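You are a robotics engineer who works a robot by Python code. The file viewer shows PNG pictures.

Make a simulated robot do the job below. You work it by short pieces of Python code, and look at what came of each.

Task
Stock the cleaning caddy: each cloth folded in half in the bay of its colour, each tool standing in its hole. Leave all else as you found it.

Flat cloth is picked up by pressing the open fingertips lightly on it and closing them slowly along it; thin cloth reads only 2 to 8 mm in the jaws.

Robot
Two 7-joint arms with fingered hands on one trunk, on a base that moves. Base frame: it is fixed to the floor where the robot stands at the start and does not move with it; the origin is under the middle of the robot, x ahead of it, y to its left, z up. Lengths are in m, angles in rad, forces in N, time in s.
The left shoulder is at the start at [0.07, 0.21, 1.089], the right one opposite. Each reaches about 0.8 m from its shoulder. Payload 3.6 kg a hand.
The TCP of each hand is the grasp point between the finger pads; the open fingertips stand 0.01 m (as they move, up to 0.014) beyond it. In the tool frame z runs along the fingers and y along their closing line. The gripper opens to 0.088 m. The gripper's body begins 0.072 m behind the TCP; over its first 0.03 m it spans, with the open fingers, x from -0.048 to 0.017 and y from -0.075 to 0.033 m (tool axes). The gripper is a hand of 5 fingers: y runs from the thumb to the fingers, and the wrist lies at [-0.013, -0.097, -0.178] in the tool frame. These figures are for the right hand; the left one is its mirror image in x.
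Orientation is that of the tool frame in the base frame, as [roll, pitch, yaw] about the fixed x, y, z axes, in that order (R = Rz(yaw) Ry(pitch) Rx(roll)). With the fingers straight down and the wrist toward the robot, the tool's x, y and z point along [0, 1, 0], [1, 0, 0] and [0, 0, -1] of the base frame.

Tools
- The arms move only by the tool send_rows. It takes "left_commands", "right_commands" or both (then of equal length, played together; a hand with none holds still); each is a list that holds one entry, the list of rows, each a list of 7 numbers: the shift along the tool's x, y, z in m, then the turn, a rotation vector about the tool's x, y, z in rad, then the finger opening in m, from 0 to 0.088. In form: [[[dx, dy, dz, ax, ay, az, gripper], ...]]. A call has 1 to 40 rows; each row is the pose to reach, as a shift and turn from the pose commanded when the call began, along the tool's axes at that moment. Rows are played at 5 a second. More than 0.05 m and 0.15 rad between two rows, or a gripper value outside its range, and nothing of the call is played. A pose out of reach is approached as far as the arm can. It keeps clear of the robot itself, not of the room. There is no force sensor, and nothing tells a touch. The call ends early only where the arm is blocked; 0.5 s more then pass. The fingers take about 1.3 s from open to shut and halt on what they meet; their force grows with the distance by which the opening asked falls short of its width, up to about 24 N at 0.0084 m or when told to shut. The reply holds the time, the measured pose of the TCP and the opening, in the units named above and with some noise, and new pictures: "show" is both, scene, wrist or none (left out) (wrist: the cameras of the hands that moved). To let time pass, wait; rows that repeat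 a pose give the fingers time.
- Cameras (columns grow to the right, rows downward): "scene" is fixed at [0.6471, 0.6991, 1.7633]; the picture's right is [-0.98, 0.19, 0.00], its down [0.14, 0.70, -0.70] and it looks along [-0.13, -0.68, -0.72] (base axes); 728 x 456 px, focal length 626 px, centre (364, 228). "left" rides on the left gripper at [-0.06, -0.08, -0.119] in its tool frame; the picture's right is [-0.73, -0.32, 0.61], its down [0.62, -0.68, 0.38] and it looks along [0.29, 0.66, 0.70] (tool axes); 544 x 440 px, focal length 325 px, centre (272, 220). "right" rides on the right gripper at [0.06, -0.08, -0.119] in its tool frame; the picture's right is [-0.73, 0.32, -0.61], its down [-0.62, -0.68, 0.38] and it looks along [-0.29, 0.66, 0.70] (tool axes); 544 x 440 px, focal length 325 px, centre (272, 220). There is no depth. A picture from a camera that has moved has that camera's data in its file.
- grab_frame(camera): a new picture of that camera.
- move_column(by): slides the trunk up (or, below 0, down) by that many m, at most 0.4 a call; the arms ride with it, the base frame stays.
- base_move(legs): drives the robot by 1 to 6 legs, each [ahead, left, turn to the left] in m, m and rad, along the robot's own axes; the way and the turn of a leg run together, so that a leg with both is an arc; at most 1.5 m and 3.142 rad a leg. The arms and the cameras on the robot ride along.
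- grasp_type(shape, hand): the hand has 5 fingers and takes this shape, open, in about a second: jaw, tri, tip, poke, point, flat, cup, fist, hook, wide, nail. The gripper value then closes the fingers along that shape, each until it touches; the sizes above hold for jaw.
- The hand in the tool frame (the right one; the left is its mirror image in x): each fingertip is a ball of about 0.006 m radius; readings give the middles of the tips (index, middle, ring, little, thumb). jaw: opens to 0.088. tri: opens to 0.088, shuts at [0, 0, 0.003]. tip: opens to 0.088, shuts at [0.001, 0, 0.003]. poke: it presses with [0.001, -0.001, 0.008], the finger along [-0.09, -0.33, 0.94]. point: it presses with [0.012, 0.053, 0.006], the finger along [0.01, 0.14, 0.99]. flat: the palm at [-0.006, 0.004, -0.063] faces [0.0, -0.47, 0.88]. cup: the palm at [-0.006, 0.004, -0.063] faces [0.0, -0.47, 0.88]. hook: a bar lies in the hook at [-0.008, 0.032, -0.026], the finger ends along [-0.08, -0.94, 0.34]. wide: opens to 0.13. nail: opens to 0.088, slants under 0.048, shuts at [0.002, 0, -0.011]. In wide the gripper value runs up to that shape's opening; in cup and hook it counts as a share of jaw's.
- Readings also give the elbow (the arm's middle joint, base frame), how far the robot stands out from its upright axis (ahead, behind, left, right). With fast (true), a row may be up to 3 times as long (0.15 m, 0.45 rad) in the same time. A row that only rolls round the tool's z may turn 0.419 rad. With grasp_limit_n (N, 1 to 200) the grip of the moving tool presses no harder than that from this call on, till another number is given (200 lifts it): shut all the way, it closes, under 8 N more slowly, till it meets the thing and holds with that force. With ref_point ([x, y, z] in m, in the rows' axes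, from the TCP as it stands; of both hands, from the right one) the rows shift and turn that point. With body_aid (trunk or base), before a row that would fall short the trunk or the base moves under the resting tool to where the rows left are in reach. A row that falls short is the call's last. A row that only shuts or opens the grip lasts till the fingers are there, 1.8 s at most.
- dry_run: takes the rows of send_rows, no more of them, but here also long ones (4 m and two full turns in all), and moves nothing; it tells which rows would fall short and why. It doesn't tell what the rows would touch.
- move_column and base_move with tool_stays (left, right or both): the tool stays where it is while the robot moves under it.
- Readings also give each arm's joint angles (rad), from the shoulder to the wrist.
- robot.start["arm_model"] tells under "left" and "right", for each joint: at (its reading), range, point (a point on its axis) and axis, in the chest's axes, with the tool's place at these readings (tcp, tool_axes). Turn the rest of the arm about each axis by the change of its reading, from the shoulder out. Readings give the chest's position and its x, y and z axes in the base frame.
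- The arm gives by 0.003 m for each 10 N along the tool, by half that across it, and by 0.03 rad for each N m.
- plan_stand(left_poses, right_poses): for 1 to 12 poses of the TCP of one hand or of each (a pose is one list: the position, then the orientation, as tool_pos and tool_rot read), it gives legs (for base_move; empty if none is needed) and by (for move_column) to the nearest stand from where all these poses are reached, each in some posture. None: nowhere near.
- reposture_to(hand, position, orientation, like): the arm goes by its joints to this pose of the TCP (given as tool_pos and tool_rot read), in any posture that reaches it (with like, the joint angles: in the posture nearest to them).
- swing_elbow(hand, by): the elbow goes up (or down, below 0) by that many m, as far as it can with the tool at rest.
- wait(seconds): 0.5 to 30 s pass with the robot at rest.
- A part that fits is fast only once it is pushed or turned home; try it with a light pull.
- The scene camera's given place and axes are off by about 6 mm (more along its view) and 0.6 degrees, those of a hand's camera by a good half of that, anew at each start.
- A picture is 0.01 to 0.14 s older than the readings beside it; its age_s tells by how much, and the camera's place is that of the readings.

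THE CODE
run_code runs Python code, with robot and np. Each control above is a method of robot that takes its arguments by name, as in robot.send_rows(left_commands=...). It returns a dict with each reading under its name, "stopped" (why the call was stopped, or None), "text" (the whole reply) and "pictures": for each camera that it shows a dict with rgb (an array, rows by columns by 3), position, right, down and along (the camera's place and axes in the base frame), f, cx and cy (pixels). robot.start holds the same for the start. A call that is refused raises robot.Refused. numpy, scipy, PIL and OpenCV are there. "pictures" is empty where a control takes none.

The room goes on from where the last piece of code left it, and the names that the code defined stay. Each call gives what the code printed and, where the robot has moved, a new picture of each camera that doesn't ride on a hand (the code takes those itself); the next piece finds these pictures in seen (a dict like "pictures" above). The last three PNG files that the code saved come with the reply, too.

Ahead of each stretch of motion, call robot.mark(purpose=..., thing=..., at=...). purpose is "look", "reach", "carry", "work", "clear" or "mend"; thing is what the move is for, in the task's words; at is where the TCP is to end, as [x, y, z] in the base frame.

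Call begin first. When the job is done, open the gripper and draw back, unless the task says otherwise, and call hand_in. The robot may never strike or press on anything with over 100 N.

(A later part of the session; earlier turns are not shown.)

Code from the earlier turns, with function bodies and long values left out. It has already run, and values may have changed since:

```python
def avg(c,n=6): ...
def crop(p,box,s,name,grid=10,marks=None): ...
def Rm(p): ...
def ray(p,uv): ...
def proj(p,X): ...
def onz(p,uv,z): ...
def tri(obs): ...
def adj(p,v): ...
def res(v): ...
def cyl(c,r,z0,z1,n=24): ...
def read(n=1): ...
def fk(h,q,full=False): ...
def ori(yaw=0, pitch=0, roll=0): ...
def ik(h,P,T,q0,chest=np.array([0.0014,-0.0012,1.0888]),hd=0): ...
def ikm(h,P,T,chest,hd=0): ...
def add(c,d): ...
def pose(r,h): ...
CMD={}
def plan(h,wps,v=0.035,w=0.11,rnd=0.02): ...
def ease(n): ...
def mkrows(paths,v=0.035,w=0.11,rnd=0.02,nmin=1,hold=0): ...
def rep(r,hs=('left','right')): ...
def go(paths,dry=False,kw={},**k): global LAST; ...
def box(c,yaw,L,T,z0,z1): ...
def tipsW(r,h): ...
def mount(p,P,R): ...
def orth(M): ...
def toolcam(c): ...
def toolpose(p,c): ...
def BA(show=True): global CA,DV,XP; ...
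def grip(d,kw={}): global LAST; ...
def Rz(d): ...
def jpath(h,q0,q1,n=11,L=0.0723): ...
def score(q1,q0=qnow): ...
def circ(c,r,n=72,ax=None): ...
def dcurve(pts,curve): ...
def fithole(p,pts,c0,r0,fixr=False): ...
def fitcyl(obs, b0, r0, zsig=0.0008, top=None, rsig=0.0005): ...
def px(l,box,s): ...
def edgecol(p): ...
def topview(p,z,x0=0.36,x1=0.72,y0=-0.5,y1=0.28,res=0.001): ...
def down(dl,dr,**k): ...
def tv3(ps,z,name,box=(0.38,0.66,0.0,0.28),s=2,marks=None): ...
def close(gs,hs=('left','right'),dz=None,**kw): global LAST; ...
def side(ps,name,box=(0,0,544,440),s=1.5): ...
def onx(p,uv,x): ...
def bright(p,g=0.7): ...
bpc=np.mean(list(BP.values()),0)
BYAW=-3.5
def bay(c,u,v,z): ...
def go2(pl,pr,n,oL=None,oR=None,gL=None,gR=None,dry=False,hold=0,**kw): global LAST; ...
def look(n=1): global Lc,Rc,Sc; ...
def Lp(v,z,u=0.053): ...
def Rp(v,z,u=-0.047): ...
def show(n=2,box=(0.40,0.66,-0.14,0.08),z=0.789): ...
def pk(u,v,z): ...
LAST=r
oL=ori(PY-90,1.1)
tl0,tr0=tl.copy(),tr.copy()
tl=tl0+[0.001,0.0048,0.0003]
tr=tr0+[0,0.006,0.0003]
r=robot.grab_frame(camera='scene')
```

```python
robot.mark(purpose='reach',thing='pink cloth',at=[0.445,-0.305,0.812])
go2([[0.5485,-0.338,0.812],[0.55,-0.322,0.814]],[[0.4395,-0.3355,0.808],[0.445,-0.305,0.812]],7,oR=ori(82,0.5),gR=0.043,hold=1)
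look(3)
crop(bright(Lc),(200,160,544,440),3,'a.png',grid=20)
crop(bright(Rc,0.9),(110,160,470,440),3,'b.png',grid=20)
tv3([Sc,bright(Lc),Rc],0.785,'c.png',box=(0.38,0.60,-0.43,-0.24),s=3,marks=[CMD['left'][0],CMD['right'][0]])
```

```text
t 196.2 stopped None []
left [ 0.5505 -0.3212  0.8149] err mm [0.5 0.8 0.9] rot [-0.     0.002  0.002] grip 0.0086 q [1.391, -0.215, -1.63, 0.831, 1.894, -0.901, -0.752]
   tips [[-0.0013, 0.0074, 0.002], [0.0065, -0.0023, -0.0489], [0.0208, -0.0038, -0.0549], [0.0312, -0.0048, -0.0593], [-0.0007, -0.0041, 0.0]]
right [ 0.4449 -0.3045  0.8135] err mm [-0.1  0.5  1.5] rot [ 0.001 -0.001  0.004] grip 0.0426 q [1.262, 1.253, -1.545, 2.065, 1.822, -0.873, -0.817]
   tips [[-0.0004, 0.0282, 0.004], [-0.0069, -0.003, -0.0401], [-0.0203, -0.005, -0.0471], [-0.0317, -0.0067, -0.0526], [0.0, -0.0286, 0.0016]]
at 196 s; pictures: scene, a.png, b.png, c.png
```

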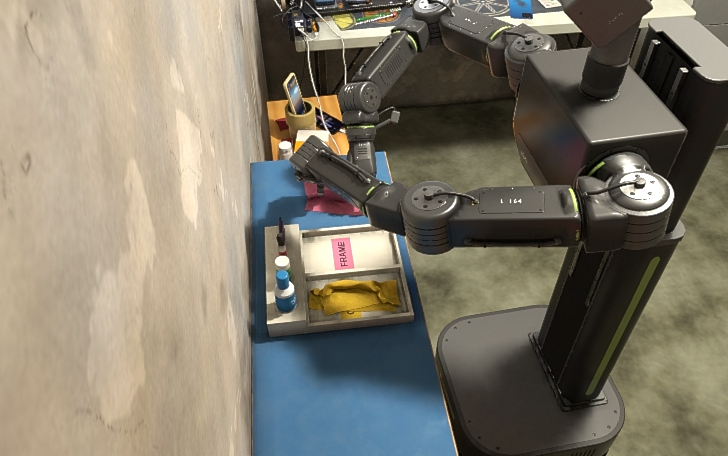

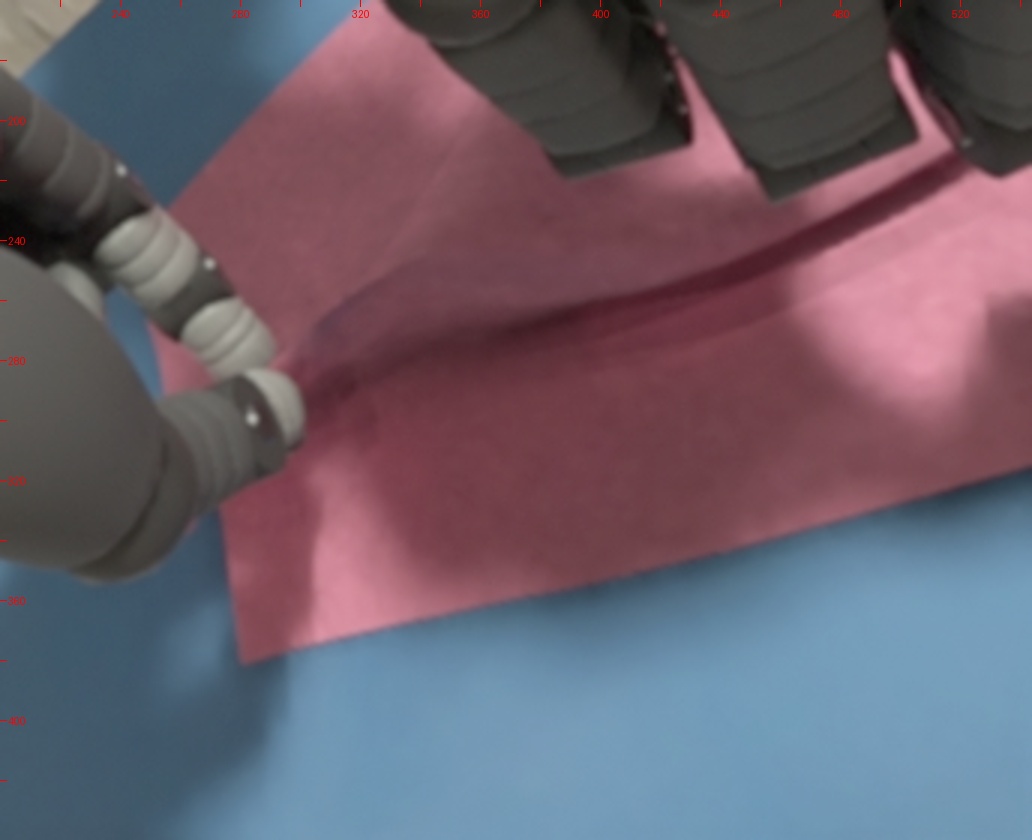

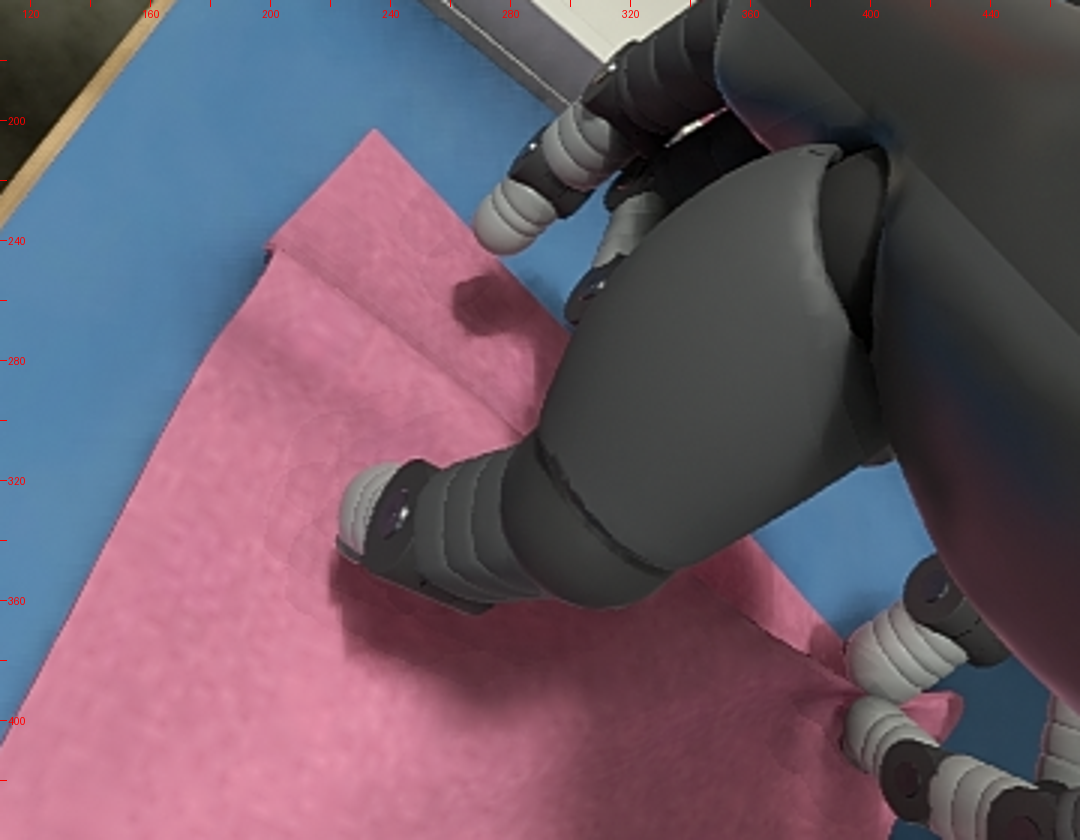

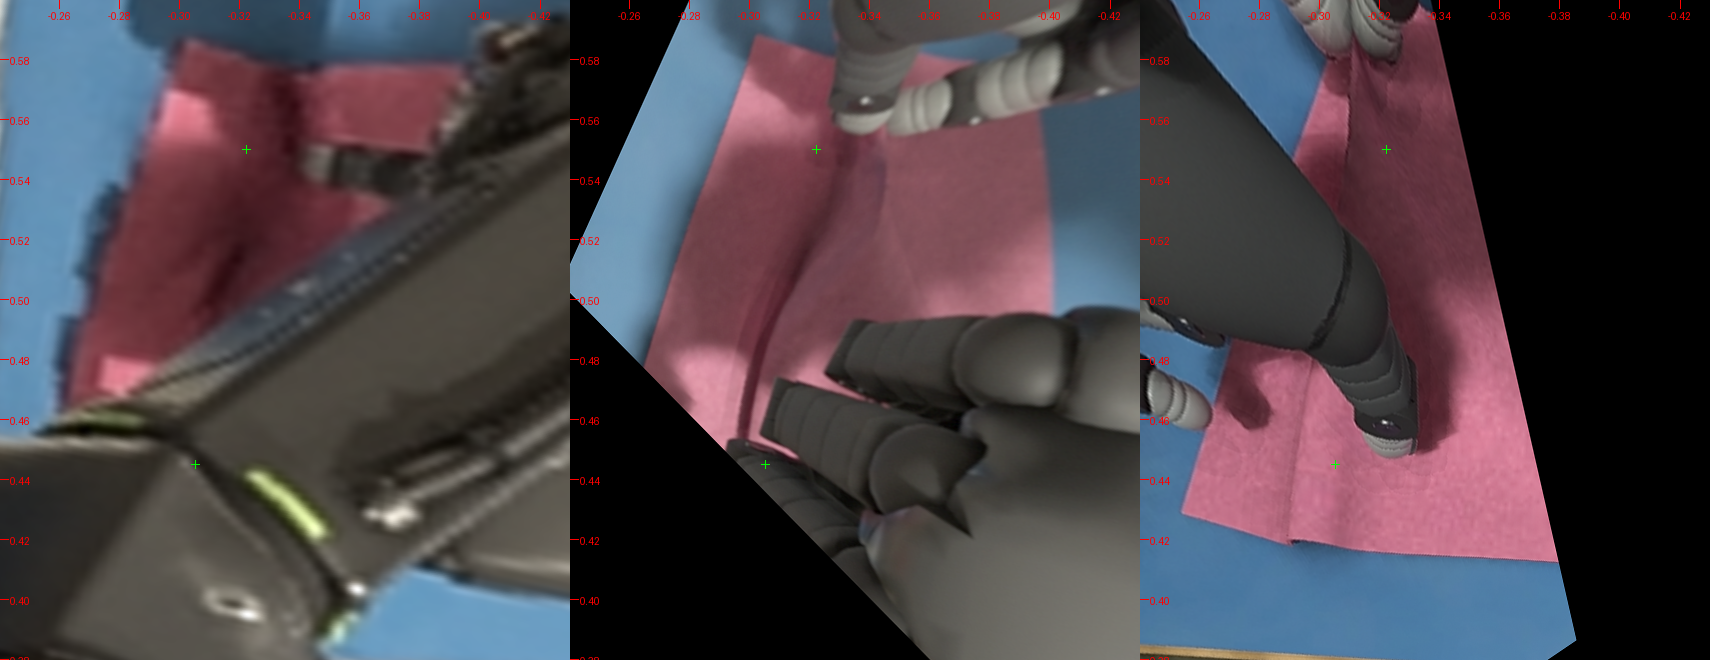

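```python
tr=np.array([0.446,-0.3198,0.7855]);oR=ori(85,0.15)
robot.mark(purpose='reach',thing='pink cloth',at=[float(x) for x in tr])
go({'right':[(tr+[0,0,0.022],oR,0.031)]},nmin=3,hold=2)
go({'right':[(tr,oR,0.031)]},nmin=5,hold=1)
look(3)
crop(bright(Lc),(200,160,544,440),3,'a.png',grid=20)
crop(bright(Rc,0.9),(110,160,470,440),3,'b.png',grid=20)
tv3([Sc,bright(Lc),Rc],0.785,'c.png',box=(0.38,0.60,-0.43,-0.24),s=3,marks=[CMD['left'][0],CMD['right'][0]])
```

```text
t 197.5 stopped None []
right [ 0.4448 -0.3189  0.8057] err mm [-1.2  0.9 -1.8] rot [ 0.004  0.004 -0.001] grip 0.0272 q [1.244, 1.264, -1.536, 2.018, 1.88, -0.913, -0.937]
   tips [[0.0005, 0.0212, 0.0037], [-0.0065, -0.0033, -0.0389], [-0.0202, -0.0066, -0.047], [-0.0317, -0.0067, -0.0526], [-0.0003, -0.0211, 0.0023]]
t 198.8 stopped None []
right [ 0.4453 -0.3192  0.7901] err mm [-0.7  0.6  4.6] rot [ 0.005 -0.001 -0.001] grip 0.0292 q [1.206, 1.25, -1.545, 1.995, 1.869, -0.878, -0.965]
   tips [[0.0005, 0.0212, 0.0037], [-0.0065, -0.0033, -0.0389], [-0.0202, -0.0066, -0.047], [-0.0317, -0.0067, -0.0526], [0.0002, -0.0234, 0.0033]]
at 199 s; pictures: scene, a.png, b.png, c.png
```

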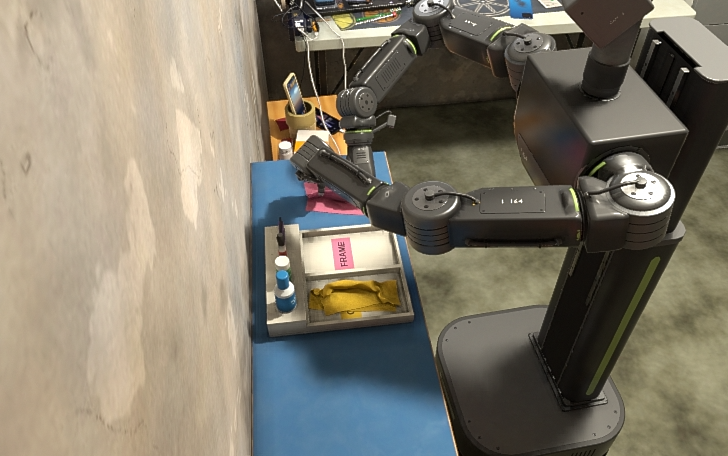

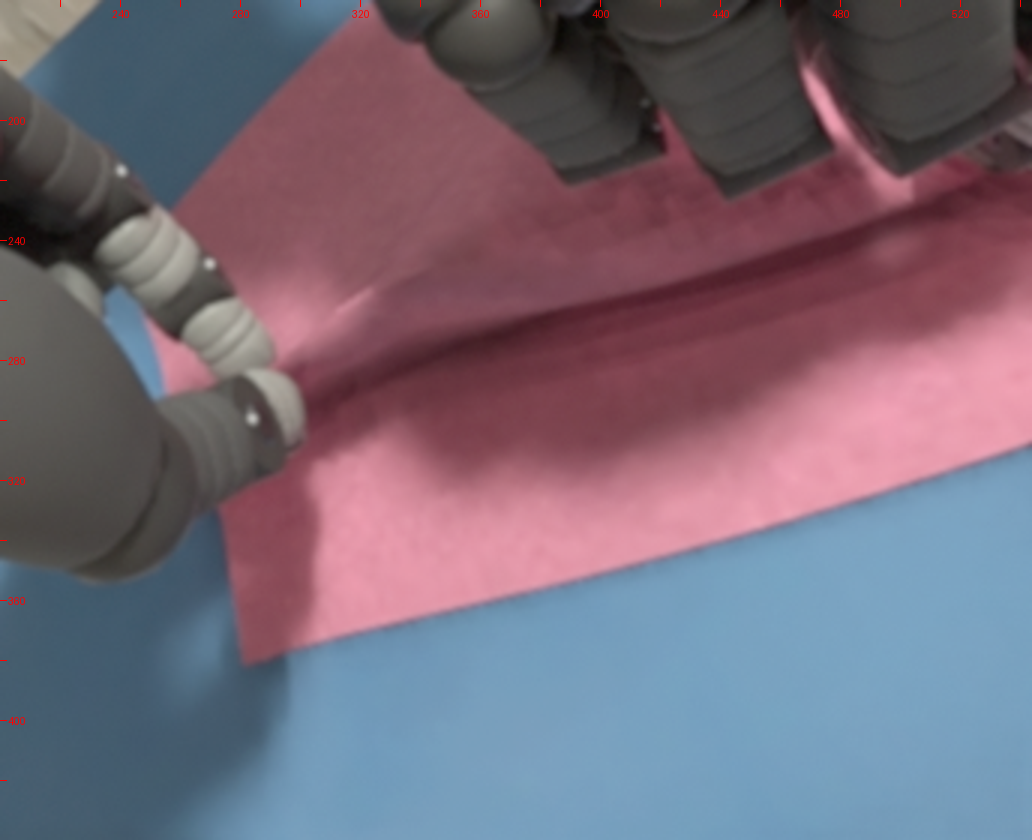

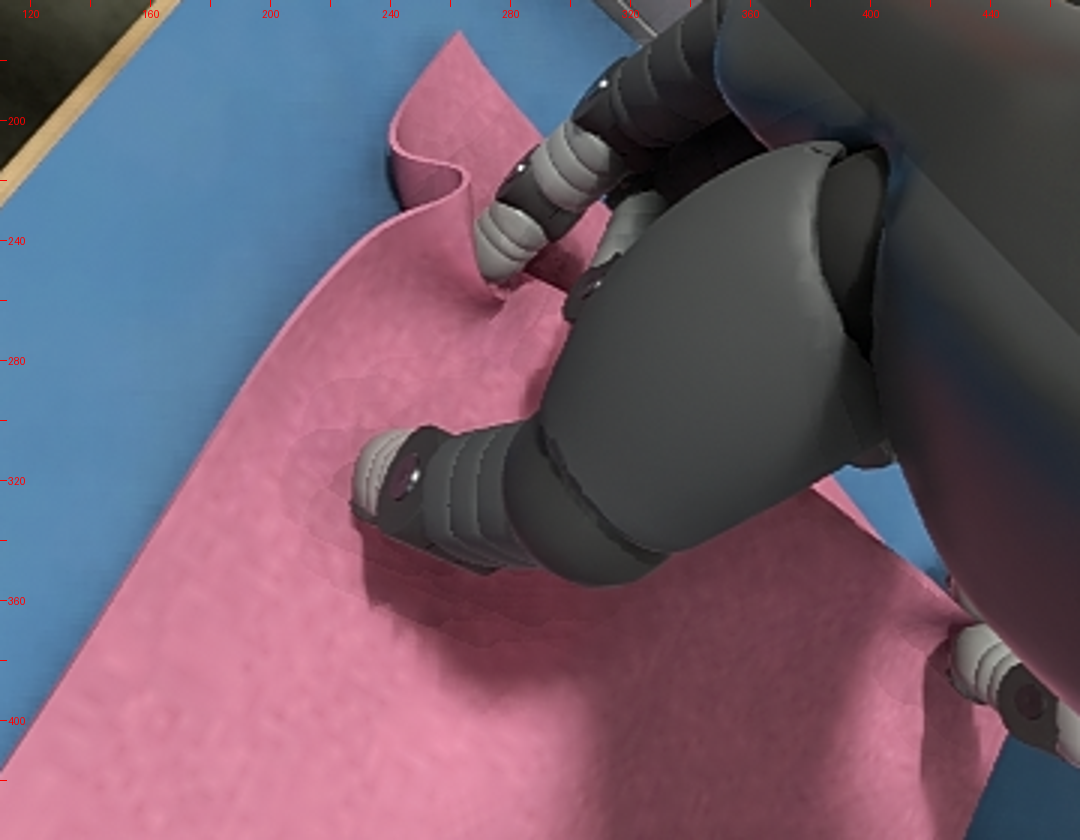

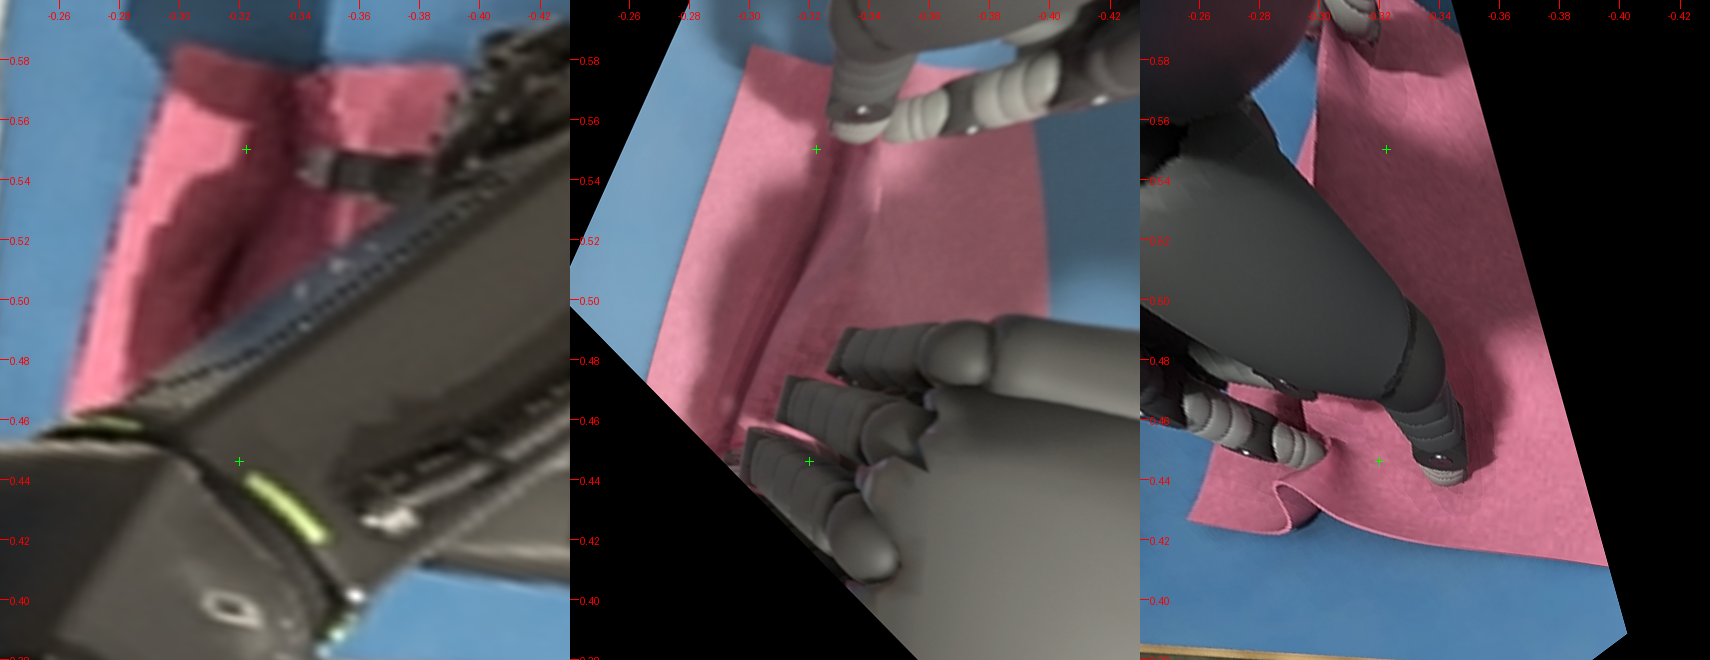

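```python
robot.mark(purpose='reach',thing='pink cloth',at=[float(x) for x in tr])
close([0.026,0.021,0.016,0.011,0.006,0.0,0.0,0.0],hs=('right',),grasp_limit_n=15)
look(2)
crop(bright(Rc,0.9),(110,140,470,440),3,'a.png',grid=20)
go({'right':[(tr+[0.001,0,0.028],oR,0.0)]},nmin=5)
look(3)
crop(bright(Rc,0.9),(110,140,470,440),3,'b.png',grid=20)
tv3([Sc,bright(Lc),Rc],0.785,'c.png',box=(0.38,0.60,-0.43,-0.24),s=3,marks=[CMD['left'][0],CMD['right'][0]])
```

```text
t 201.2 stopped None []
right [ 0.4455 -0.3201  0.7904] err mm [-0.5 -0.3  4.9] rot [-0.001 -0.001 -0.001] grip 0.0084 q [1.208, 1.246, -1.546, 1.995, 1.861, -0.881, -0.958]
   tips [[0.0053, 0.0015, -0.0002], [-0.0071, -0.0025, -0.0496], [-0.0201, -0.0038, -0.0554], [-0.031, -0.0048, -0.059], [0.0009, -0.0105, 0.0014]]
t 202.8 stopped None []
right [ 0.4465 -0.3202  0.8128] err mm [-0.5 -0.4 -0.7] rot [ 0.001 -0.001 -0.   ] grip 0.0067 q [1.243, 1.267, -1.51, 2.023, 1.885, -0.932, -0.93]
   tips [[0.0019, 0.0013, 0.0016], [-0.0071, -0.0025, -0.0496], [-0.0201, -0.0038, -0.0554], [-0.031, -0.0048, -0.059], [-0.0014, -0.009, 0.0024]]
at 203 s; pictures: scene, a.png, b.png, c.png
```

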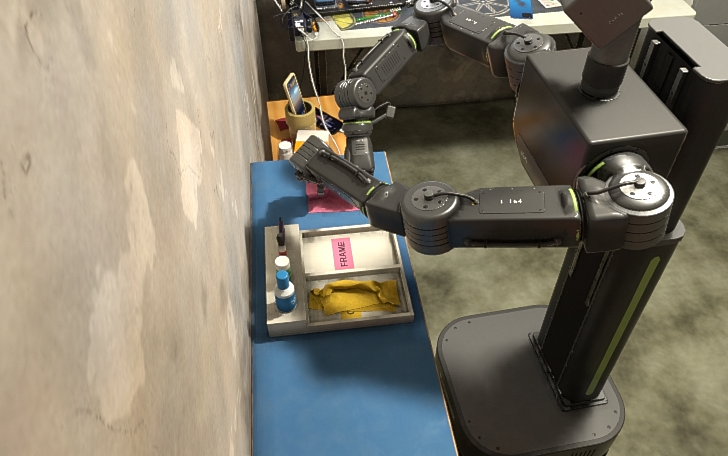

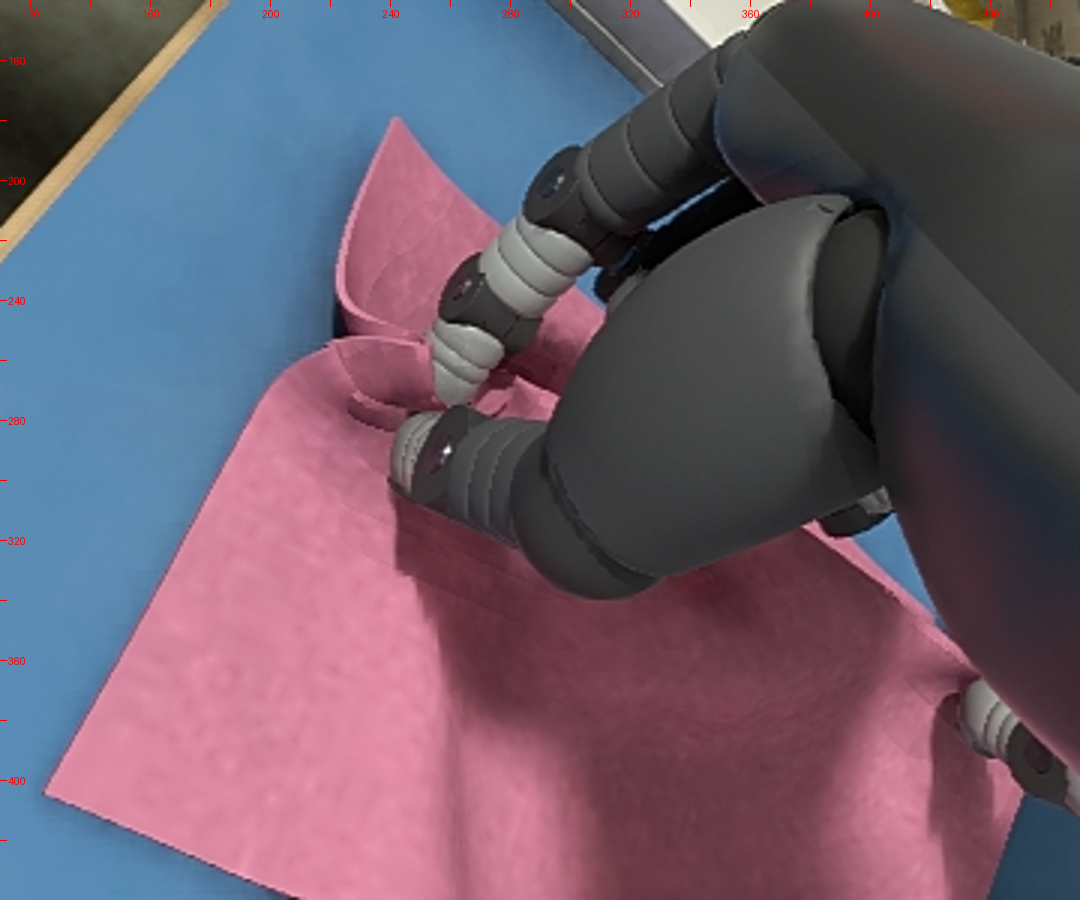

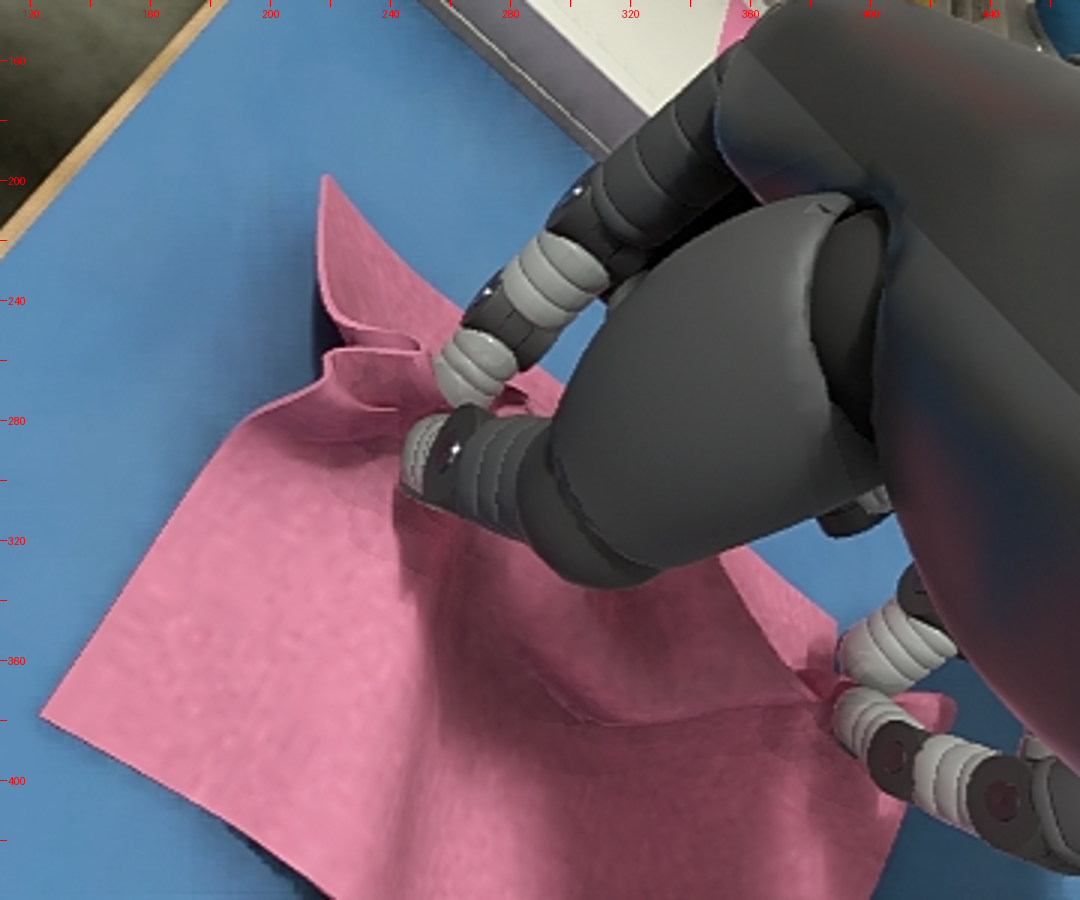

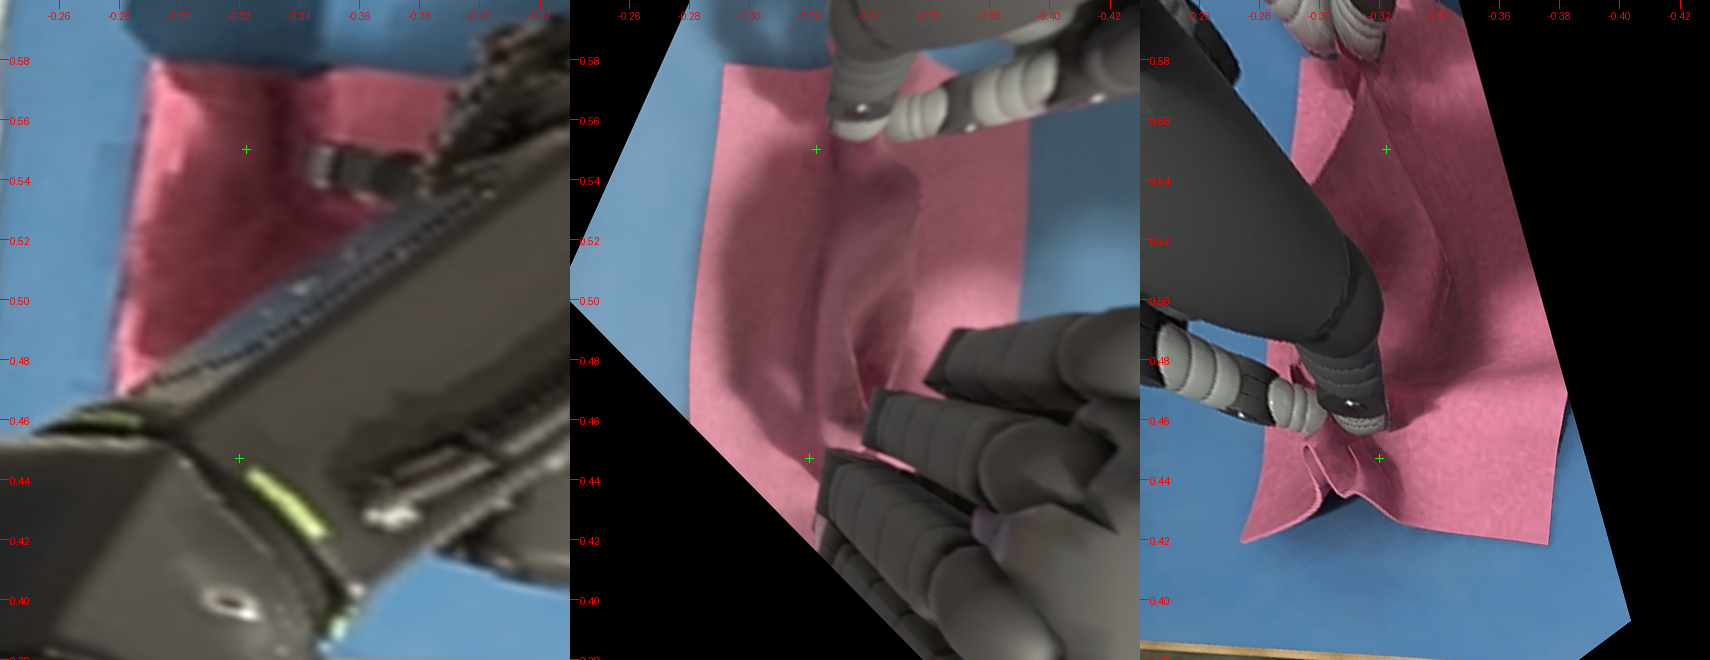

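```python
def Lq(v,z,u=0.052): return bay(bpc,u,v,z)
def Rq(v,z,u=-0.054): return bay(bpc,u,v,z)
robot.mark(purpose='carry',thing='pink cloth',at=[float(x) for x in Lq(0.035,0.895)])
go2([[0.551,-0.322,0.85],[0.553,-0.29,0.895],[0.559,-0.21,0.905],Lq(0.035,0.895)],[[0.446,-0.316,0.845],[0.447,-0.281,0.887],[0.453,-0.20,0.897],Rq(0.039,0.887)],18,oL=ori(BYAW-90,1),oR=ori(BYAW+90,0.15),hold=1)
look(3)
side([bright(Lc),bright(Rc,0.85)],'a.png')
crop(Sc,(280,170,440,320),6,'b.png')
tv3([Sc,bright(Lc),Rc],0.82,'c.png',box=(0.40,0.64,-0.23,-0.05),s=2.5,marks=[CMD['left'][0],CMD['right'][0]])
```

```text
t 207.6 stopped None []
left [ 0.5663 -0.1217  0.8973] err mm [-1.2  0.8  2.3] rot [-0.004  0.002  0.002] grip 0.0086 q [1.56, 0.424, -1.585, 1.435, 1.995, -1.025, -0.745]
   tips [[-0.0013, 0.0074, 0.002], [0.0065, -0.0023, -0.0489], [0.0208, -0.0038, -0.0549], [0.0312, -0.0048, -0.0593], [-0.0007, -0.0041, 0.0]]
right [ 0.4616 -0.1126  0.8859] err mm [-0.3 -0.6 -1.1] rot [ 0.     0.004 -0.003] grip 0.0067 q [1.478, 0.691, -1.52, 2.011, 1.644, -0.958, -0.236]
   tips [[0.0019, 0.0013, 0.0016], [-0.0071, -0.0025, -0.0496], [-0.0201, -0.0038, -0.0554], [-0.031, -0.0048, -0.059], [-0.0014, -0.009, 0.0024]]
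at 208 s; pictures: scene, a.png, b.png, c.png
```

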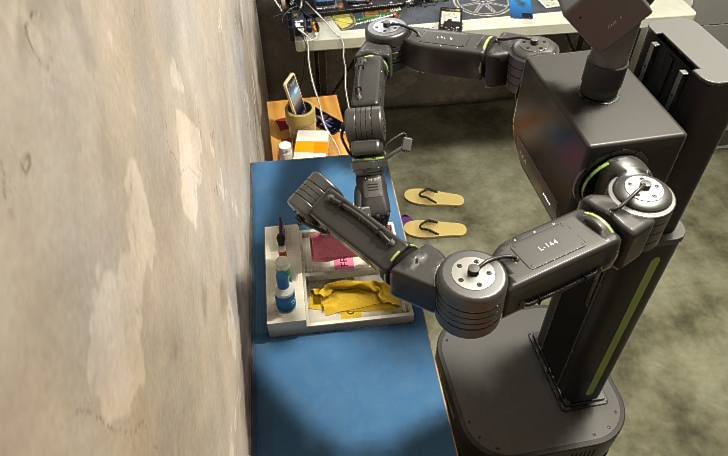

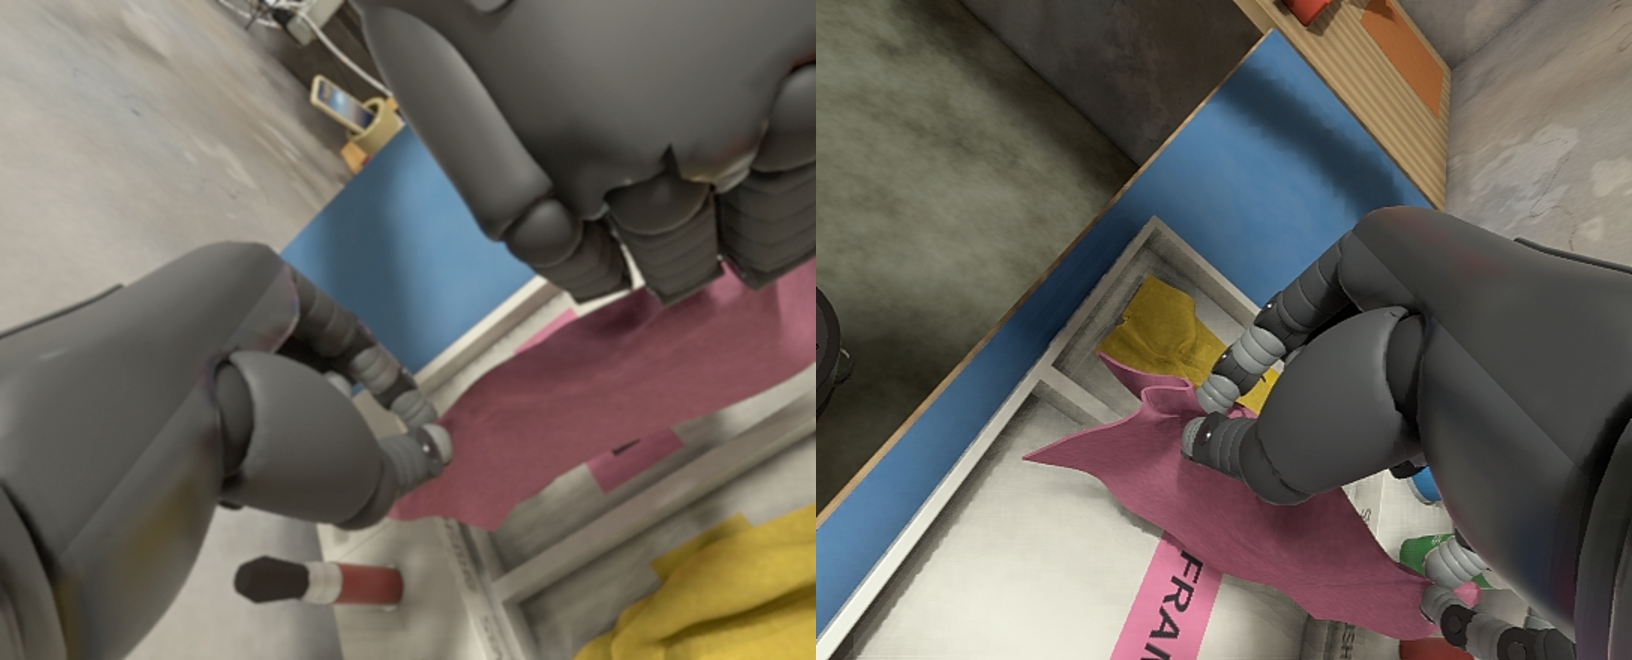

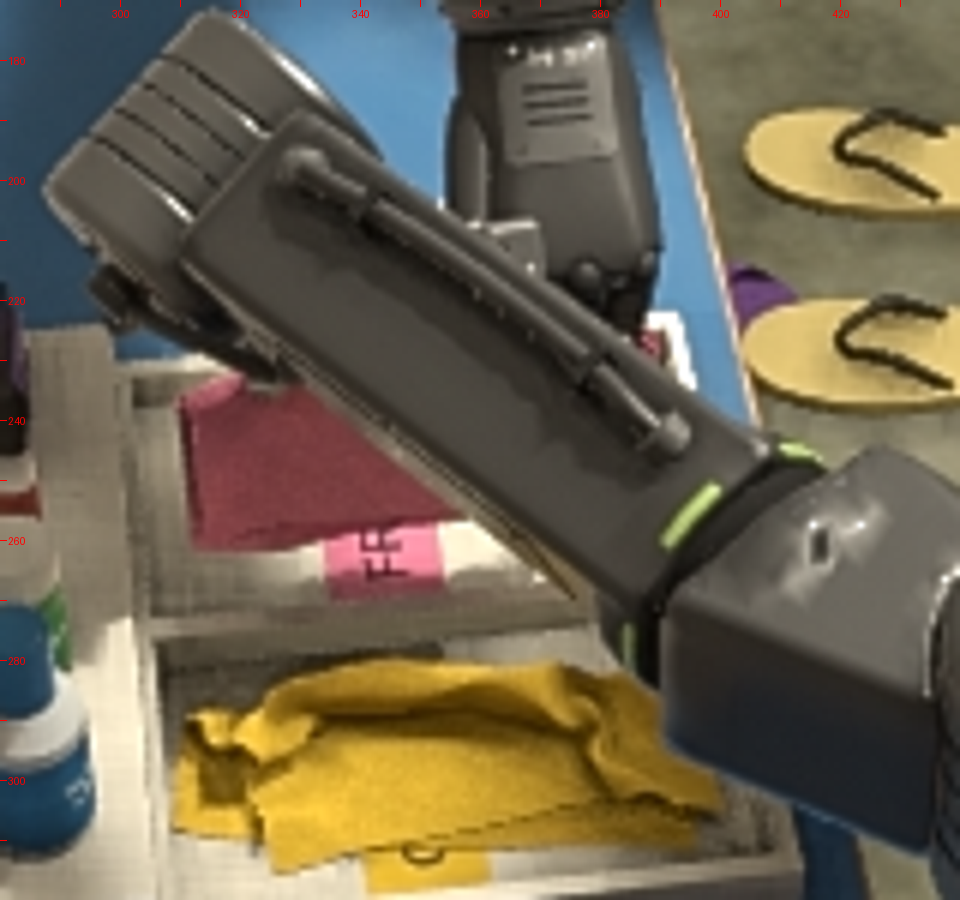

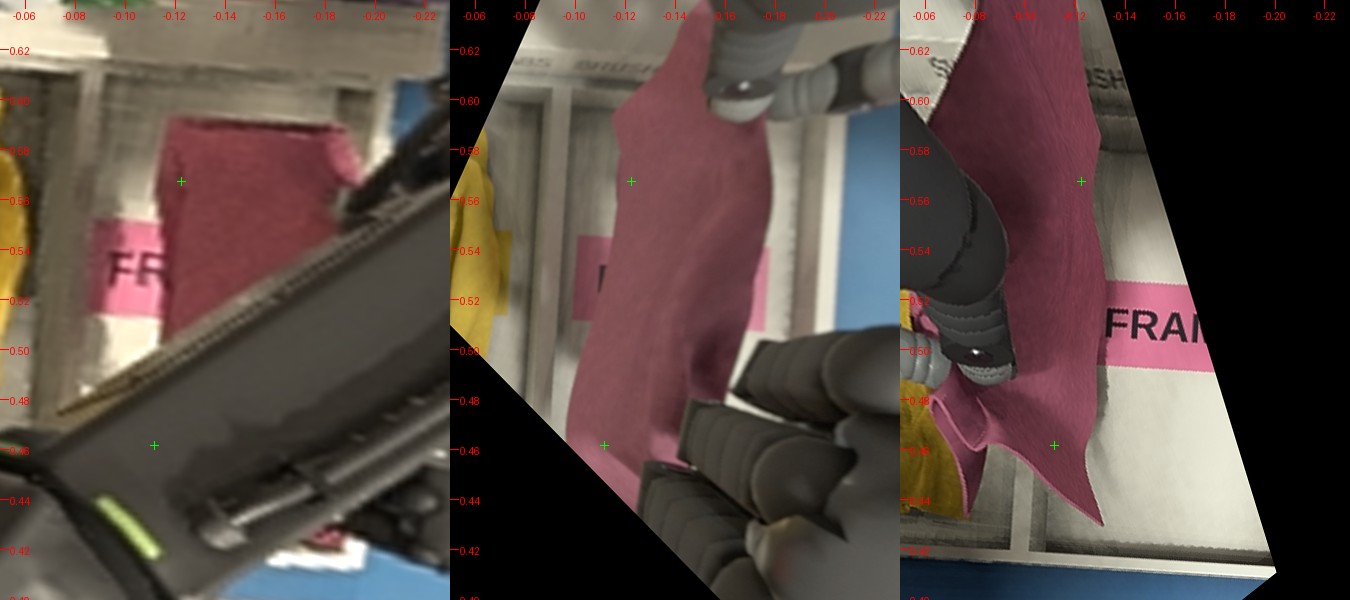

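```python
X=tri([(Lc,(494/1.5,530/1.5)),(Sc,(312.3,261.6))]);print('far +y corner',X)
def ony(p,uv,y):
    d=ray(p,uv);return p['position']+d*(y-p['position'][1])/d[1]
def onx_(p,uv,x):
    d=ray(p,uv);return p['position']+d*(x-p['position'][0])/d[0]
for x in (0.585,0.595,0.6): print('far -y corner',onx_(Rc,((1312-816)/1.5,617/1.5),x))
for z in (0.81,0.82,0.83,0.84,0.85): print(z,'near -y',onz(Rc,((1023-816)/1.5,459/1.5),z),'near +y',onz(Rc,((1098-816)/1.5,352/1.5),z))
crop(bright(Lc),(240,160,544,400),4,'a.png',grid=20)
crop(bright(Rc,0.9),(120,200,470,440),3,'b.png',grid=20)
```

```text
far +y corner [ 0.5929 -0.1145  0.823 ]
far -y corner [ 0.585  -0.1295  0.8179]
far -y corner [ 0.595  -0.1263  0.8078]
far -y corner [ 0.6    -0.1246  0.8028]
0.81 near -y [ 0.4317 -0.1279  0.81  ] near +y [ 0.4358 -0.0701  0.81  ]
0.82 near -y [ 0.4301 -0.1311  0.82  ] near +y [ 0.4339 -0.0763  0.82  ]
0.83 near -y [ 0.4284 -0.1343  0.83  ] near +y [ 0.432  -0.0824  0.83  ]
0.84 near -y [ 0.4267 -0.1375  0.84  ] near +y [ 0.4301 -0.0885  0.84  ]
0.85 near -y [ 0.425  -0.1407  0.85  ] near +y [ 0.4282 -0.0947  0.85  ]
at 208 s; pictures: a.png, b.png
```

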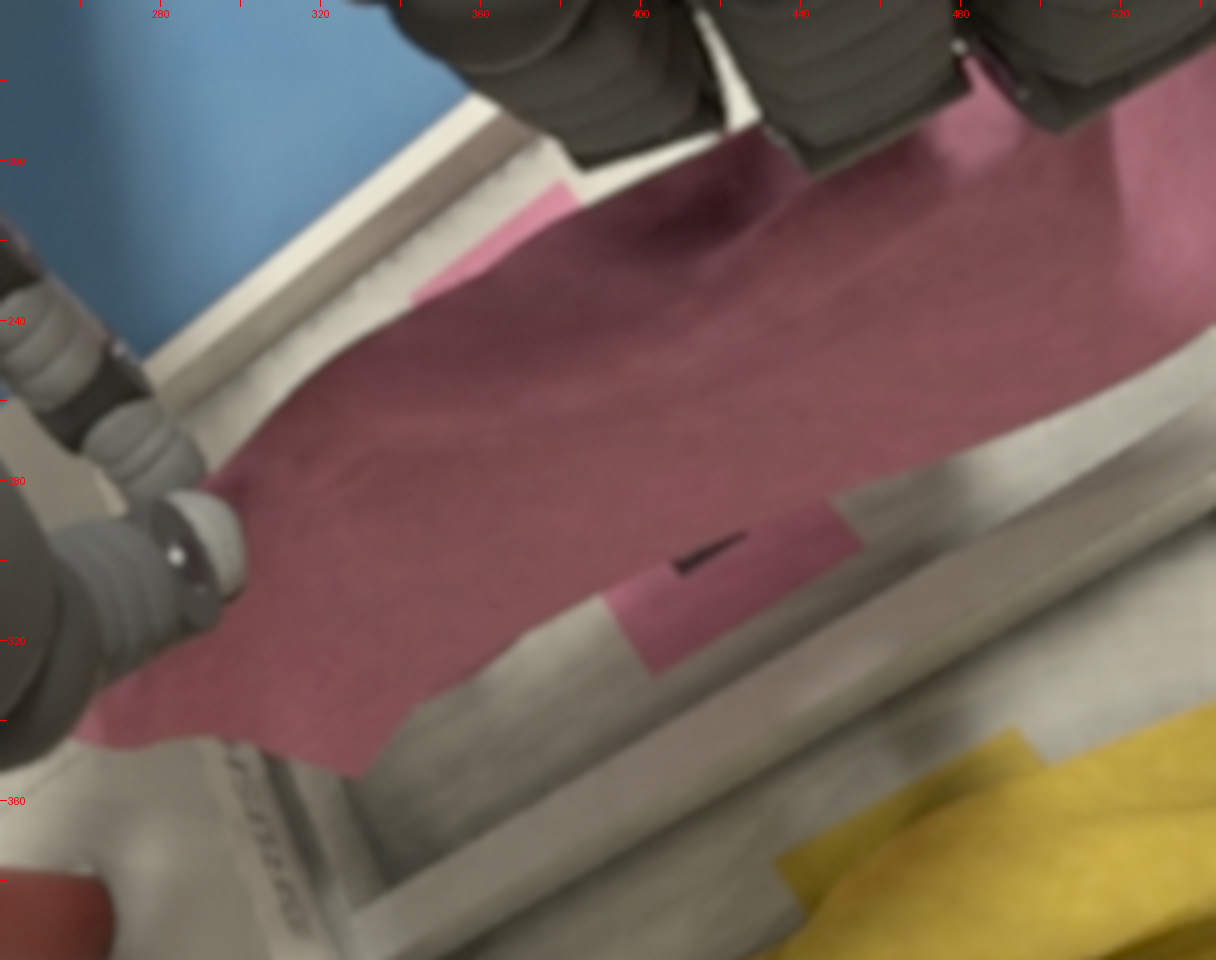

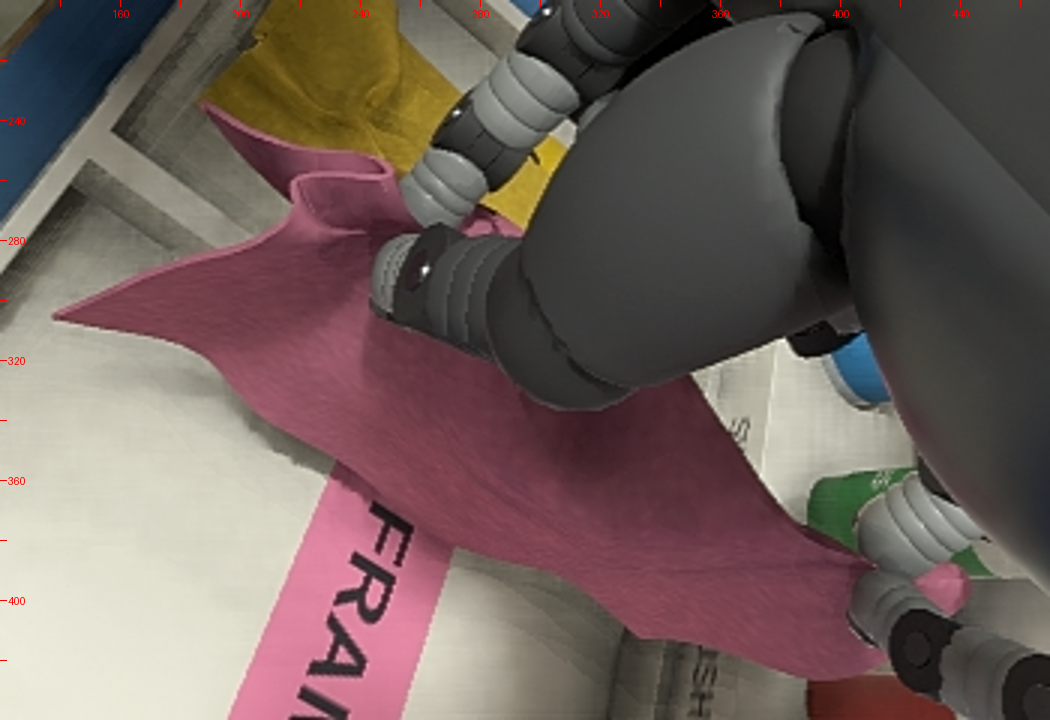

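```python
def Lq(v,z,u=0.055): return bay(bpc,u,v,z)
def Rq(v,z,u=-0.051): return bay(bpc,u,v,z)
robot.mark(purpose='carry',thing='pink cloth',at=[float(x) for x in Lq(0.012,0.85)])
go2([Lq(0.045,0.868),Lq(0.03,0.859),Lq(0.012,0.85)],[Rq(0.051,0.853),Rq(0.034,0.846),Rq(0.014,0.84)],10,hold=1)
look(3)
side([bright(Lc),bright(Rc,0.85)],'a.png')
crop(Sc,(280,190,440,320),6,'b.png')
tv3([Sc,bright(Lc),Rc],0.79,'c.png',box=(0.40,0.64,-0.23,-0.05),s=2.5,marks=[CMD['left'][0],CMD['right'][0]])
```

```text
t 210.1 stopped None []
left [ 0.5675 -0.1451  0.8518] err mm [-1.6  0.5  1.8] rot [-0.004  0.002  0.002] grip 0.0086 q [1.473, 0.347, -1.597, 1.363, 1.934, -0.967, -0.763]
   tips [[-0.0013, 0.0074, 0.002], [0.0065, -0.0023, -0.0489], [0.0208, -0.0038, -0.0549], [0.0312, -0.0048, -0.0593], [-0.0007, -0.0041, 0.0]]
right [ 0.4614 -0.1363  0.8402] err mm [-2.   0.8  0.2] rot [ 0.002  0.004 -0.003] grip 0.0067 q [1.377, 0.759, -1.552, 2.005, 1.595, -0.906, -0.333]
   tips [[0.0019, 0.0013, 0.0016], [-0.0071, -0.0025, -0.0496], [-0.0201, -0.0038, -0.0554], [-0.031, -0.0048, -0.059], [-0.0014, -0.009, 0.0024]]
at 210 s; pictures: scene, a.png, b.png, c.png
```

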